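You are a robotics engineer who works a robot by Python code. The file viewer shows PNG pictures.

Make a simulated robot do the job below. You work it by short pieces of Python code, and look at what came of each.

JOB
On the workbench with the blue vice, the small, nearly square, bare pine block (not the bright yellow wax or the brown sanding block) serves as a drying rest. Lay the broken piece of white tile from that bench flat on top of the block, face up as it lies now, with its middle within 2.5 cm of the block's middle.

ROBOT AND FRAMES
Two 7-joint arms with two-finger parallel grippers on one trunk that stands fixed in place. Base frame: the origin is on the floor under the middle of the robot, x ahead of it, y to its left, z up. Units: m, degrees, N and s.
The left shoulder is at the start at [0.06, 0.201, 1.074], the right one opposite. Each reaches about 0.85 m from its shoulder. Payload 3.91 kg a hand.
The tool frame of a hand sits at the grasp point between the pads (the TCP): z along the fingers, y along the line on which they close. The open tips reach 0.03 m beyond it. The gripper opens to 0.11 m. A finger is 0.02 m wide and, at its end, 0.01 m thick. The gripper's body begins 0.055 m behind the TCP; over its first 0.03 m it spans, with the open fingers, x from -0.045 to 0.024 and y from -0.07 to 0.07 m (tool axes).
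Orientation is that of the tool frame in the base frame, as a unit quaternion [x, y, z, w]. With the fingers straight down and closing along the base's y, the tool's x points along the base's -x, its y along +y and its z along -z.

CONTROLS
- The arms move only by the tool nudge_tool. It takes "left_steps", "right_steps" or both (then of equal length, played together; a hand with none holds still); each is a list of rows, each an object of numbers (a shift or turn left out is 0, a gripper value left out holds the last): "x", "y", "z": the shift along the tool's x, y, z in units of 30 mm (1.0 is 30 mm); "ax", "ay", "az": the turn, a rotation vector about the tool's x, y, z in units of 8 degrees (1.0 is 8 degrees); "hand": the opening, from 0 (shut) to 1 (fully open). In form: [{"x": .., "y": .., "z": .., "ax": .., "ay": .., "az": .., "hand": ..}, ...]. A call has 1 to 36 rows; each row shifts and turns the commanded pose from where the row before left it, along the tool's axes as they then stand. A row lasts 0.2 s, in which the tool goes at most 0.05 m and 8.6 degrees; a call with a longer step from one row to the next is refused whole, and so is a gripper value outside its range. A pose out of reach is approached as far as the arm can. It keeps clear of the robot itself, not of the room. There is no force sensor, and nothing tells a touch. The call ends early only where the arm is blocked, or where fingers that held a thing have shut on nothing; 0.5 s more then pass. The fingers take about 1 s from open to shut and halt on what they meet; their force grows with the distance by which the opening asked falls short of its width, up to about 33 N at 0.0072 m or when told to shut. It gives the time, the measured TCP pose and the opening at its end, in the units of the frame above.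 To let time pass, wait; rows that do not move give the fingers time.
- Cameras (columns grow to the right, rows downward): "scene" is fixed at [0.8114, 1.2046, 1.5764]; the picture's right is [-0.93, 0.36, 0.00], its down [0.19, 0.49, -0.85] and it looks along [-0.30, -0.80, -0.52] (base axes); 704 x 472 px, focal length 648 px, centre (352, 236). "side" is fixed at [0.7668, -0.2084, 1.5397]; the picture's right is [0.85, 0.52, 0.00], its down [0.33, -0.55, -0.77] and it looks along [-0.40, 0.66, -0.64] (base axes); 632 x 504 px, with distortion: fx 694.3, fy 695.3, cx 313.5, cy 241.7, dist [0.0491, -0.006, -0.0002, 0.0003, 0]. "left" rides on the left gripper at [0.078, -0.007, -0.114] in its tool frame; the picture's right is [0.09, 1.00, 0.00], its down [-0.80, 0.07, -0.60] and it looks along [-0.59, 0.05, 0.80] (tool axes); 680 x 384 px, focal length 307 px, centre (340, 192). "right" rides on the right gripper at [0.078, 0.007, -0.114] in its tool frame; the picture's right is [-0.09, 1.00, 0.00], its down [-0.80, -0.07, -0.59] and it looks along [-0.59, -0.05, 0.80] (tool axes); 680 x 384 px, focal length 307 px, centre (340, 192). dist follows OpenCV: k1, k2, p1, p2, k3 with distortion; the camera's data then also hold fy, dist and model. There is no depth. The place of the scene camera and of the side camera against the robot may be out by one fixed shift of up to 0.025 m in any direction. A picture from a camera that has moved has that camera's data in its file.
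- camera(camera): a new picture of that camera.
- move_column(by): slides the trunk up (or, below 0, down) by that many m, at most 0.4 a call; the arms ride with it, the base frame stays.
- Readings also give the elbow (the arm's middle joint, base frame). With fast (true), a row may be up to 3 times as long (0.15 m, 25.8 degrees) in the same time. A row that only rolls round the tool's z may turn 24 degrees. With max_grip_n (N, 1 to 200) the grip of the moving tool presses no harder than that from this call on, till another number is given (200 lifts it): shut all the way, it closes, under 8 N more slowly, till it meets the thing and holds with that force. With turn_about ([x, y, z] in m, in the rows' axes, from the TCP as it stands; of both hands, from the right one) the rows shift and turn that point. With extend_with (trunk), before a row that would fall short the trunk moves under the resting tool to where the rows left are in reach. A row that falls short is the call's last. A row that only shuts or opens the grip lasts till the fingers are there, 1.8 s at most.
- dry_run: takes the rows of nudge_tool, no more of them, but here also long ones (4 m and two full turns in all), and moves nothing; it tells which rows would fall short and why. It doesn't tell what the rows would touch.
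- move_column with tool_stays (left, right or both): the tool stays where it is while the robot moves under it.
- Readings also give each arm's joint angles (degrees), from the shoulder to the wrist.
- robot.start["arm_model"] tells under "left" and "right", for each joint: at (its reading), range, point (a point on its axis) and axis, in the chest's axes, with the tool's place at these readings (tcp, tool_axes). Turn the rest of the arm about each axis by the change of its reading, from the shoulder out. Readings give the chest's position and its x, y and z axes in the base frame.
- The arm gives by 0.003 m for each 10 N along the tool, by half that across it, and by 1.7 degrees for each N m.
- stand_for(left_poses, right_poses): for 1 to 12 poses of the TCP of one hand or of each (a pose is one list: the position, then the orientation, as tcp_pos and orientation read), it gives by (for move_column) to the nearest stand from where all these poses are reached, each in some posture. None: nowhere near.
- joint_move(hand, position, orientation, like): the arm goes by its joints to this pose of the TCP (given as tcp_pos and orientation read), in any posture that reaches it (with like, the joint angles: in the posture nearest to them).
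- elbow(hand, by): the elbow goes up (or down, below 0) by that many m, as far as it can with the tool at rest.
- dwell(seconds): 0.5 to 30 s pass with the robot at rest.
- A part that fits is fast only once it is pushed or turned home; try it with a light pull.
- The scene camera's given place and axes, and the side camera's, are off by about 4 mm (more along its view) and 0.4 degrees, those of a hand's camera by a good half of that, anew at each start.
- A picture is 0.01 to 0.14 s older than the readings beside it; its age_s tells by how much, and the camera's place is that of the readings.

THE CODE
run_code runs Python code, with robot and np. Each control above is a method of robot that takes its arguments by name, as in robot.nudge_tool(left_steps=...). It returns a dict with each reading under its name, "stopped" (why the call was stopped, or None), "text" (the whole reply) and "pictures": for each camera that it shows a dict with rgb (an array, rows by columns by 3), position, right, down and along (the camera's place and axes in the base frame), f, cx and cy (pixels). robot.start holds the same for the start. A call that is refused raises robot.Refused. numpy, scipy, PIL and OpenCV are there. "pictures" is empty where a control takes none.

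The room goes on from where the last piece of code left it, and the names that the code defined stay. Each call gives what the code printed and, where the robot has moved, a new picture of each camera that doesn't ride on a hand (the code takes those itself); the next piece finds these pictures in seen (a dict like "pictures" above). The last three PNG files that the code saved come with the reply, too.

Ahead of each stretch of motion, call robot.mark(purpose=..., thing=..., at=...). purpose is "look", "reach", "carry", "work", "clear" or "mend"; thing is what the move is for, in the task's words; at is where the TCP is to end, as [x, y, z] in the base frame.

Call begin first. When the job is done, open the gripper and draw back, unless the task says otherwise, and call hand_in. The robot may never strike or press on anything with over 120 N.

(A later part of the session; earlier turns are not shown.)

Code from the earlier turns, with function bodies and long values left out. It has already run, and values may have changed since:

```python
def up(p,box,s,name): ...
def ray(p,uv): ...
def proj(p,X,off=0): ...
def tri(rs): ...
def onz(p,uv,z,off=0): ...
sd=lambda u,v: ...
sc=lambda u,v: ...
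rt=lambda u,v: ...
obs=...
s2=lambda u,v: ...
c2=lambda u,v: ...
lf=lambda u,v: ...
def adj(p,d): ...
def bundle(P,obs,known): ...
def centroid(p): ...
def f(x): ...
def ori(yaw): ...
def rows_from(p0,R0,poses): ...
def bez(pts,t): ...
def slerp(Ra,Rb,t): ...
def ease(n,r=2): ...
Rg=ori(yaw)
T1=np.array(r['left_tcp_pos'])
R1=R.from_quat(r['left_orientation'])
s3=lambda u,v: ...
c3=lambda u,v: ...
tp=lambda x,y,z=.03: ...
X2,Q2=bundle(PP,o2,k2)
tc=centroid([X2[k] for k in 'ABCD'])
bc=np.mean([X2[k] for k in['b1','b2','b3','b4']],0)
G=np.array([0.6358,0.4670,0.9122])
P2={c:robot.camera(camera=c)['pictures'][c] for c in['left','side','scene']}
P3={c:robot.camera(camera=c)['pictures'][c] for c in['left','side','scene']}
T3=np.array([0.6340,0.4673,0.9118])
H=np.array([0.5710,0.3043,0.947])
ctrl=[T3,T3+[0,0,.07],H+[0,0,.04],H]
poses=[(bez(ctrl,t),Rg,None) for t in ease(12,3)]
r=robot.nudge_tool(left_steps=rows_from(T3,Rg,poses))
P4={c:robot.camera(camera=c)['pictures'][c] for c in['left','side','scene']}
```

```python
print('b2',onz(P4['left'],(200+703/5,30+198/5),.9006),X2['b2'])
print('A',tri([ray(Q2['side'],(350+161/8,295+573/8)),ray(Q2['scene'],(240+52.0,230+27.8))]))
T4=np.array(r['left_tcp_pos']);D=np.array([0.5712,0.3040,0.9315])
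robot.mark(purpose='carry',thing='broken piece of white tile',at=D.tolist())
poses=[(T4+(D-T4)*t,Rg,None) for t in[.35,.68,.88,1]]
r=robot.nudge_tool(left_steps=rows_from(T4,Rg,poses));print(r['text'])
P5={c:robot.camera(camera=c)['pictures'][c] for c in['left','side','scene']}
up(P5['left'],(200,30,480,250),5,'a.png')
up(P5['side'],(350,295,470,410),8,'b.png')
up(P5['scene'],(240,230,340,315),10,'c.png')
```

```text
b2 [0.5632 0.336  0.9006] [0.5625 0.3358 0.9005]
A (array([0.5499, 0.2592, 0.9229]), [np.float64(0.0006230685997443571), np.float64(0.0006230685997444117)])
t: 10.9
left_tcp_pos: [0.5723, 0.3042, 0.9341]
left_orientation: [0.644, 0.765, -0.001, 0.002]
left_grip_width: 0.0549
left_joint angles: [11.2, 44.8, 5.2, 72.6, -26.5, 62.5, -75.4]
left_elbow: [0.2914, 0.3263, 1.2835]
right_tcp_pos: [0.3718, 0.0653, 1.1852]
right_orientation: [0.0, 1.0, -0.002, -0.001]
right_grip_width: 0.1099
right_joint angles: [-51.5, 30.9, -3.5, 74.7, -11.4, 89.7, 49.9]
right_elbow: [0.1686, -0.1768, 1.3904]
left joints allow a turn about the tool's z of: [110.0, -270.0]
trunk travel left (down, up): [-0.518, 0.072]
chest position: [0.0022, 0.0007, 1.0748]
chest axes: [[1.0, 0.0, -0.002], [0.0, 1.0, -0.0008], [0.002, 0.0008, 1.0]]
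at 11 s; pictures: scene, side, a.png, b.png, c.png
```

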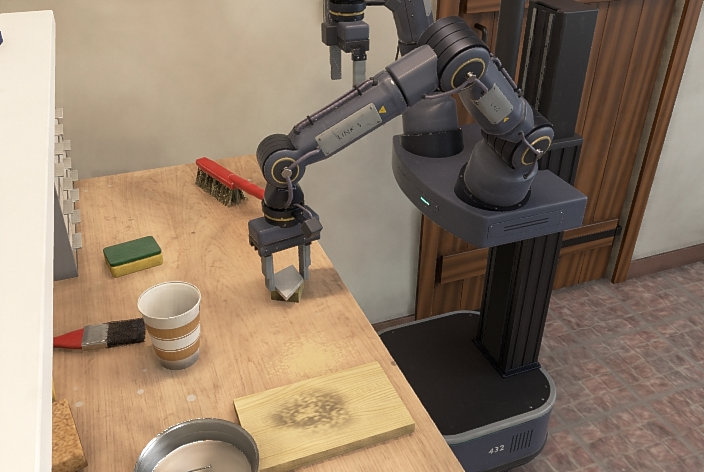

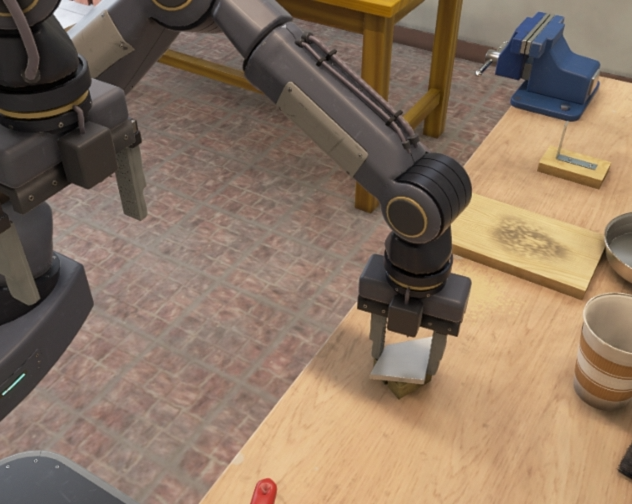

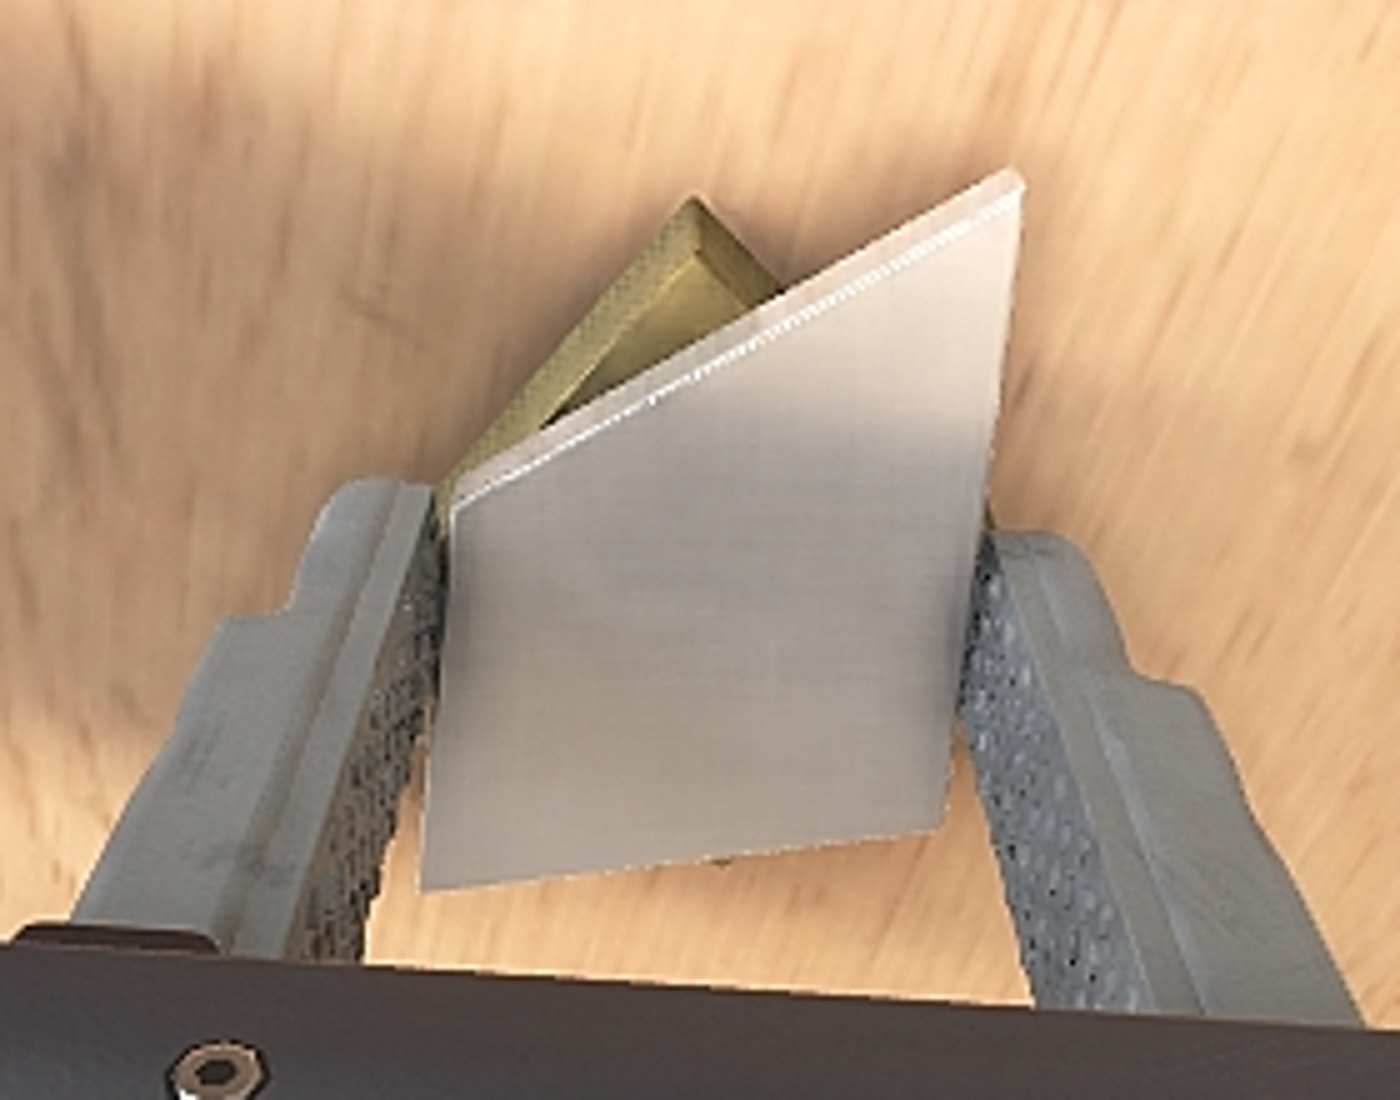

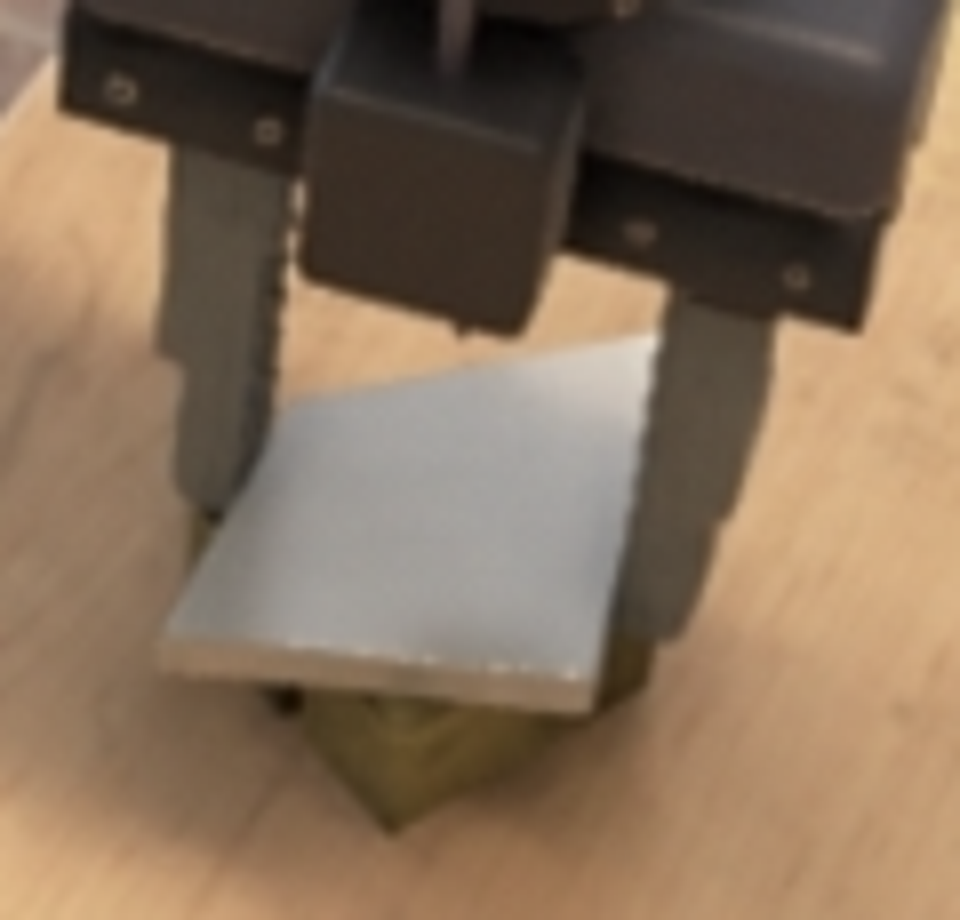

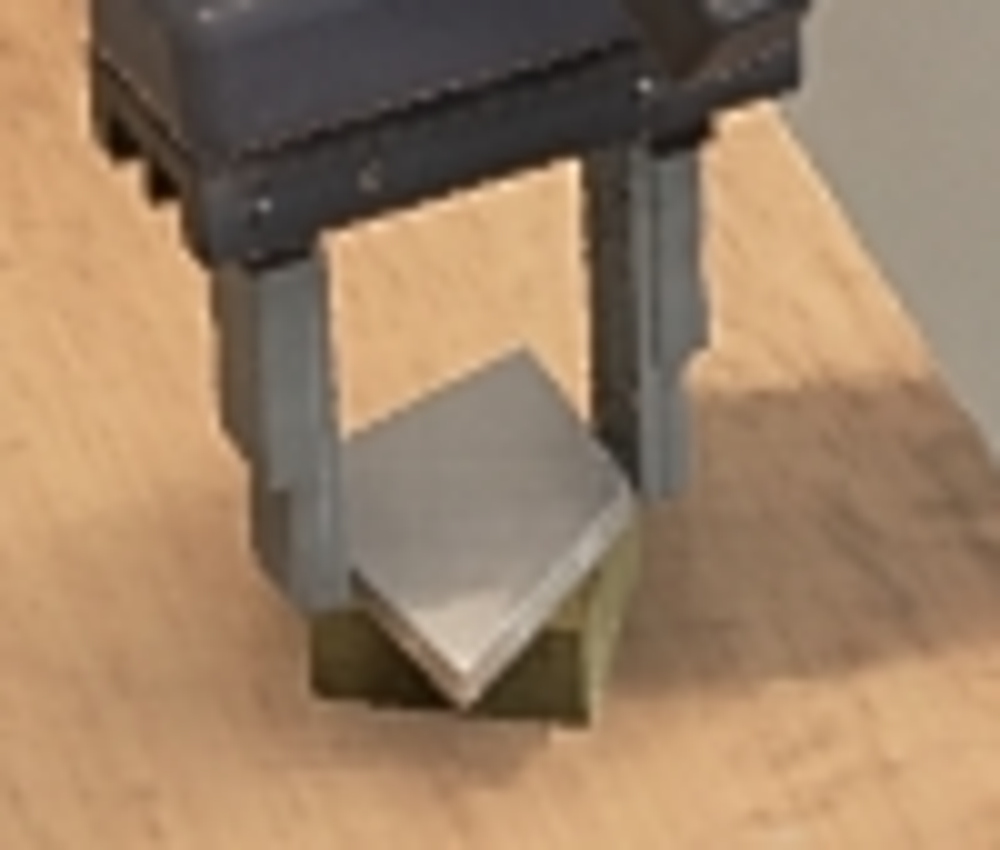

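```python
print(P5['left']['position'],P4['left']['position'],P3['left']['position'])
for k,a,b in[('A',(160,634),(524,346)),('B',(281,410),(632,484)),('C',(662,331),(463,680))]:
    print(k,tri([ray(Q2['side'],(350+a[0]/8,295+a[1]/8)),ray(Q2['scene'],(240+b[0]/10,230+b[1]/10))]))
print('b2',tri([ray(Q2['side'],obs['b2']['side']),ray(Q2['scene'],(240+58.7,230+62.7))]))
```

```text
[0.5531 0.3791 1.0473] [0.5522 0.3773 1.061 ] [0.6151 0.542  1.0255]
A (array([0.5501, 0.2602, 0.9088]), [np.float64(0.0006264948571269763), np.float64(0.0006264948571268709)])
B (array([0.545 , 0.3073, 0.9079]), [np.float64(0.00010048594492406822), np.float64(0.00010048594492385432)])
C (array([0.5874, 0.351 , 0.9078]), [np.float64(0.0011188092254852003), np.float64(0.001118809225485094)])
b2 (array([0.5625, 0.3355, 0.9008]), [np.float64(0.0002148890628469787), np.float64(0.0002148890628470332)])
at 11 s; pictures: none, as the robot has not moved
```

```python
T5=np.array(r['left_tcp_pos']);E=np.array([0.51,0.315,1.07])
robot.mark(purpose='clear',thing='broken piece of white tile',at=E.tolist())
ctrl=[T5,T5+[0,0,.07],T5+[-.01,0,.11],E]
poses=[(bez(ctrl,t),Rg,0.8 if t<.3 else 1.0) for t in ease(7,2)]
rows=[dict(hand=0.8)]+rows_from(T5,Rg,poses)
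r=robot.nudge_tool(left_steps=rows);print(r['text'])
P6={c:robot.camera(camera=c)['pictures'][c] for c in['left','side','scene']}
up(P6['left'],(200,30,480,250),5,'a.png')
up(P6['side'],(350,295,470,410),8,'b.png')
up(P6['scene'],(240,230,340,315),10,'c.png')
```

```text
t: 13.4
left_tcp_pos: [0.5101, 0.3153, 1.0684]
left_orientation: [0.644, 0.765, -0.002, 0.002]
left_grip_width: 0.1097
left_joint angles: [9.6, 26.0, 6.9, 78.6, -23.6, 75.6, -77.7]
left_elbow: [0.2084, 0.3299, 1.351]
right_tcp_pos: [0.372, 0.0654, 1.1851]
right_orientation: [0.0, 1.0, -0.002, -0.001]
right_grip_width: 0.1099
right_joint angles: [-51.4, 31.0, -3.5, 74.6, -11.4, 89.7, 49.8]
right_elbow: [0.1686, -0.1768, 1.3904]
left joints allow a turn about the tool's z of: [100.0, -280.0]
trunk travel left (down, up): [-0.518, 0.072]
chest position: [0.002, 0.0008, 1.0747]
chest axes: [[1.0, 0.0, -0.0018], [0.0, 1.0, -0.0009], [0.0018, 0.0009, 1.0]]
at 13 s; pictures: scene, side, a.png, b.png, c.png
```

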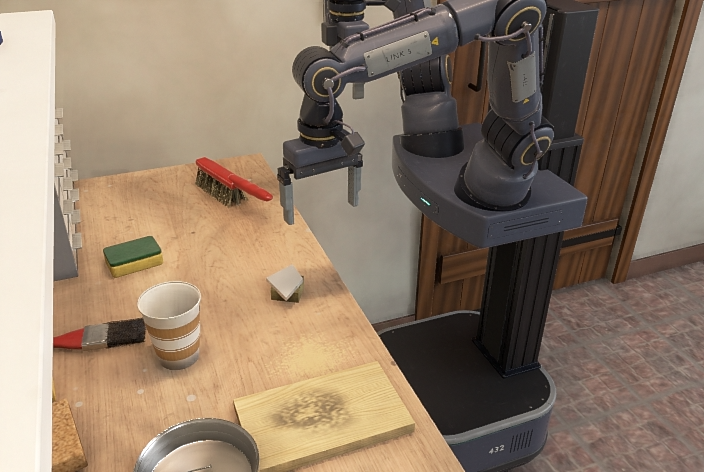

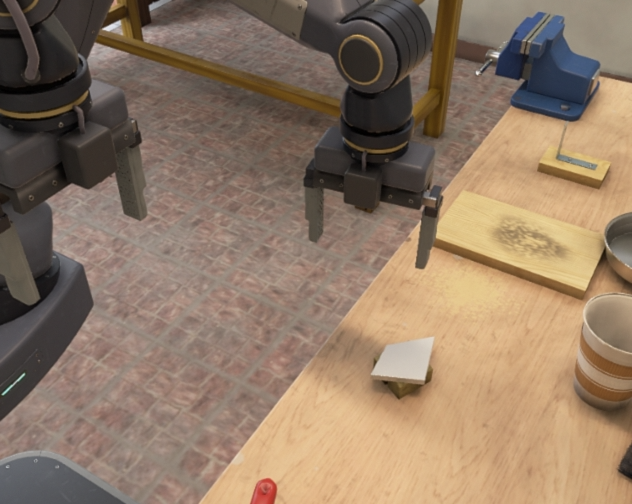

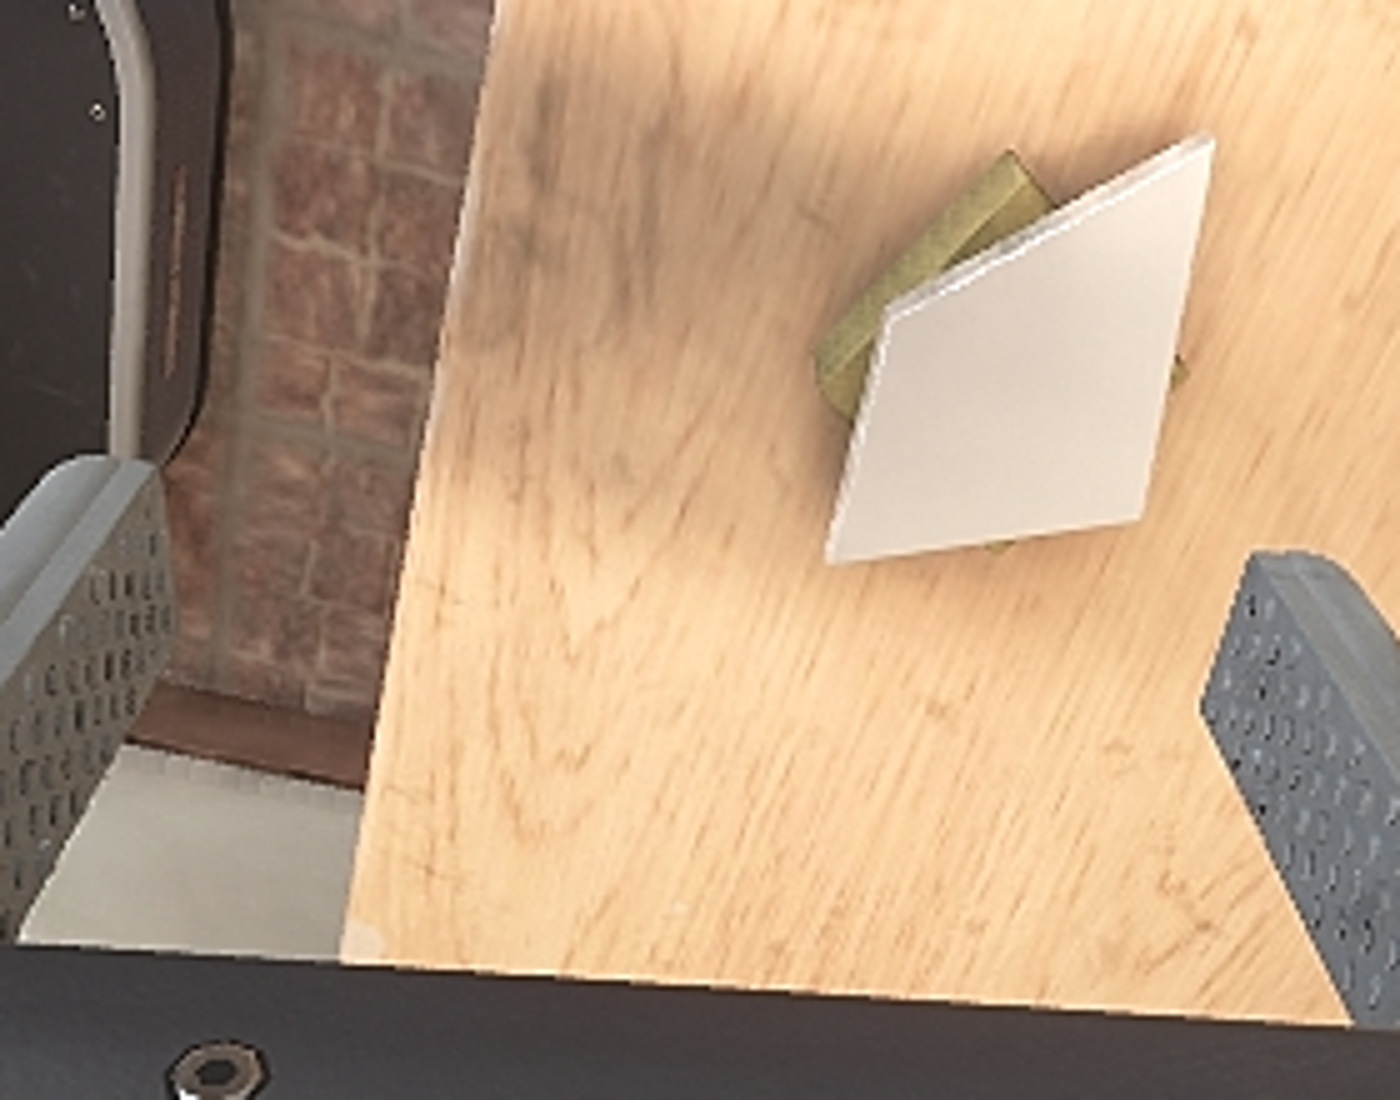

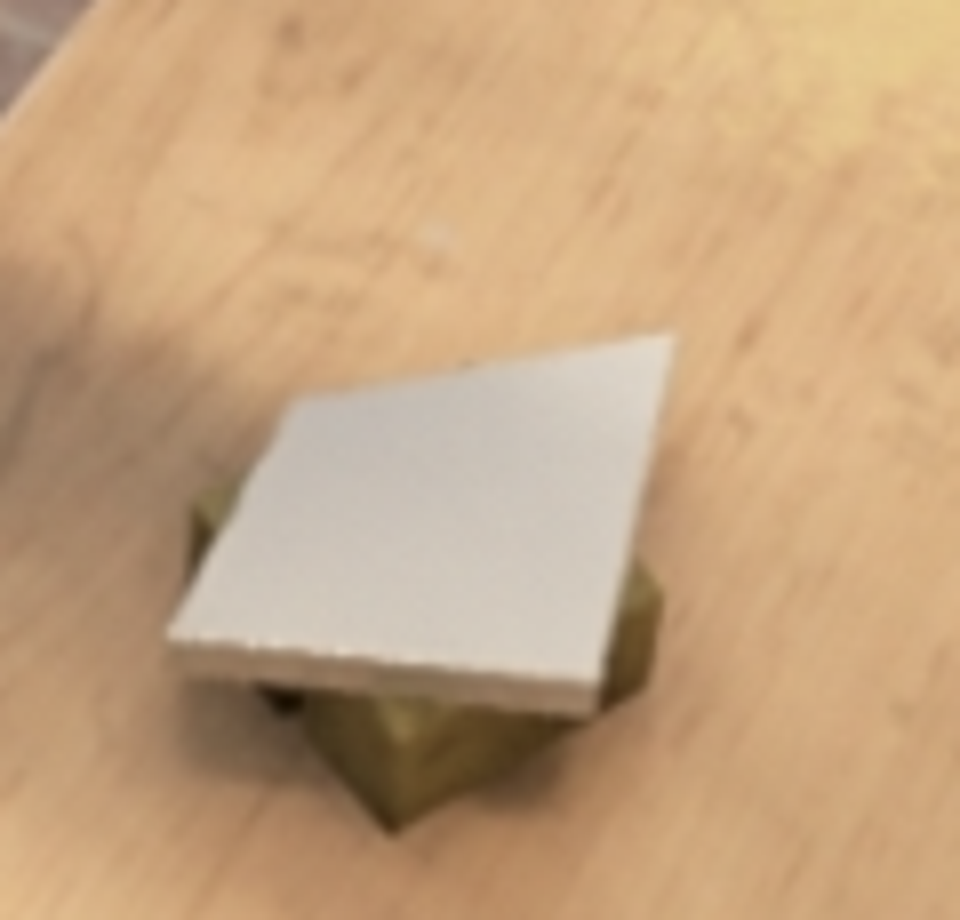

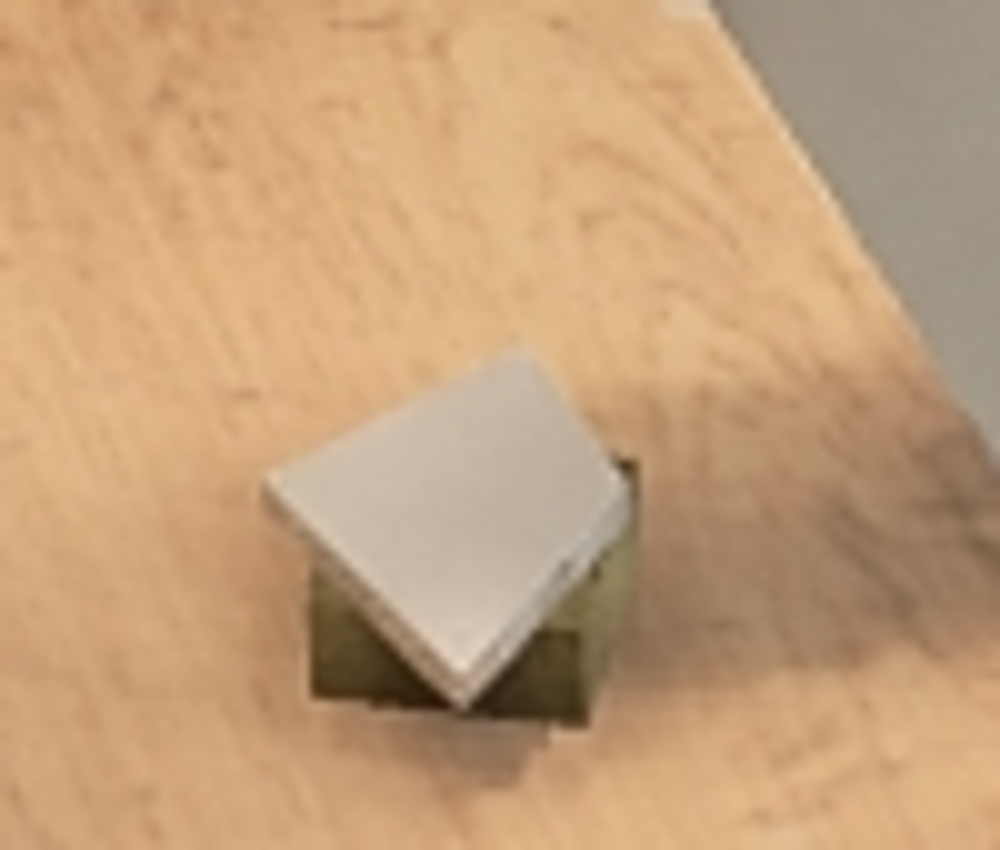

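```python
F=[tri([ray(Q2['side'],(350+a[0]/8,295+a[1]/8)),ray(Q2['scene'],(240+b[0]/10,230+b[1]/10))])[0] for a,b in[((165,636),(522,344)),((292,404),(631,484)),((677,331),(461,680)),((599,682),(264,480))]]
print(np.array(F),centroid(F),bc,np.linalg.norm(centroid(F)-bc[:2]))
```

```text
[[0.5507 0.26   0.9091]
 [0.5459 0.3086 0.9088]
 [0.5887 0.3519 0.9083]
 [0.6056 0.2849 0.909 ]] [0.5745 0.3018] [0.5729 0.3012 0.9006] 0.0017544224268353427
at 13 s; pictures: none, as the robot has not moved
```

Request:
hand_in()

```text
Handed in.
```

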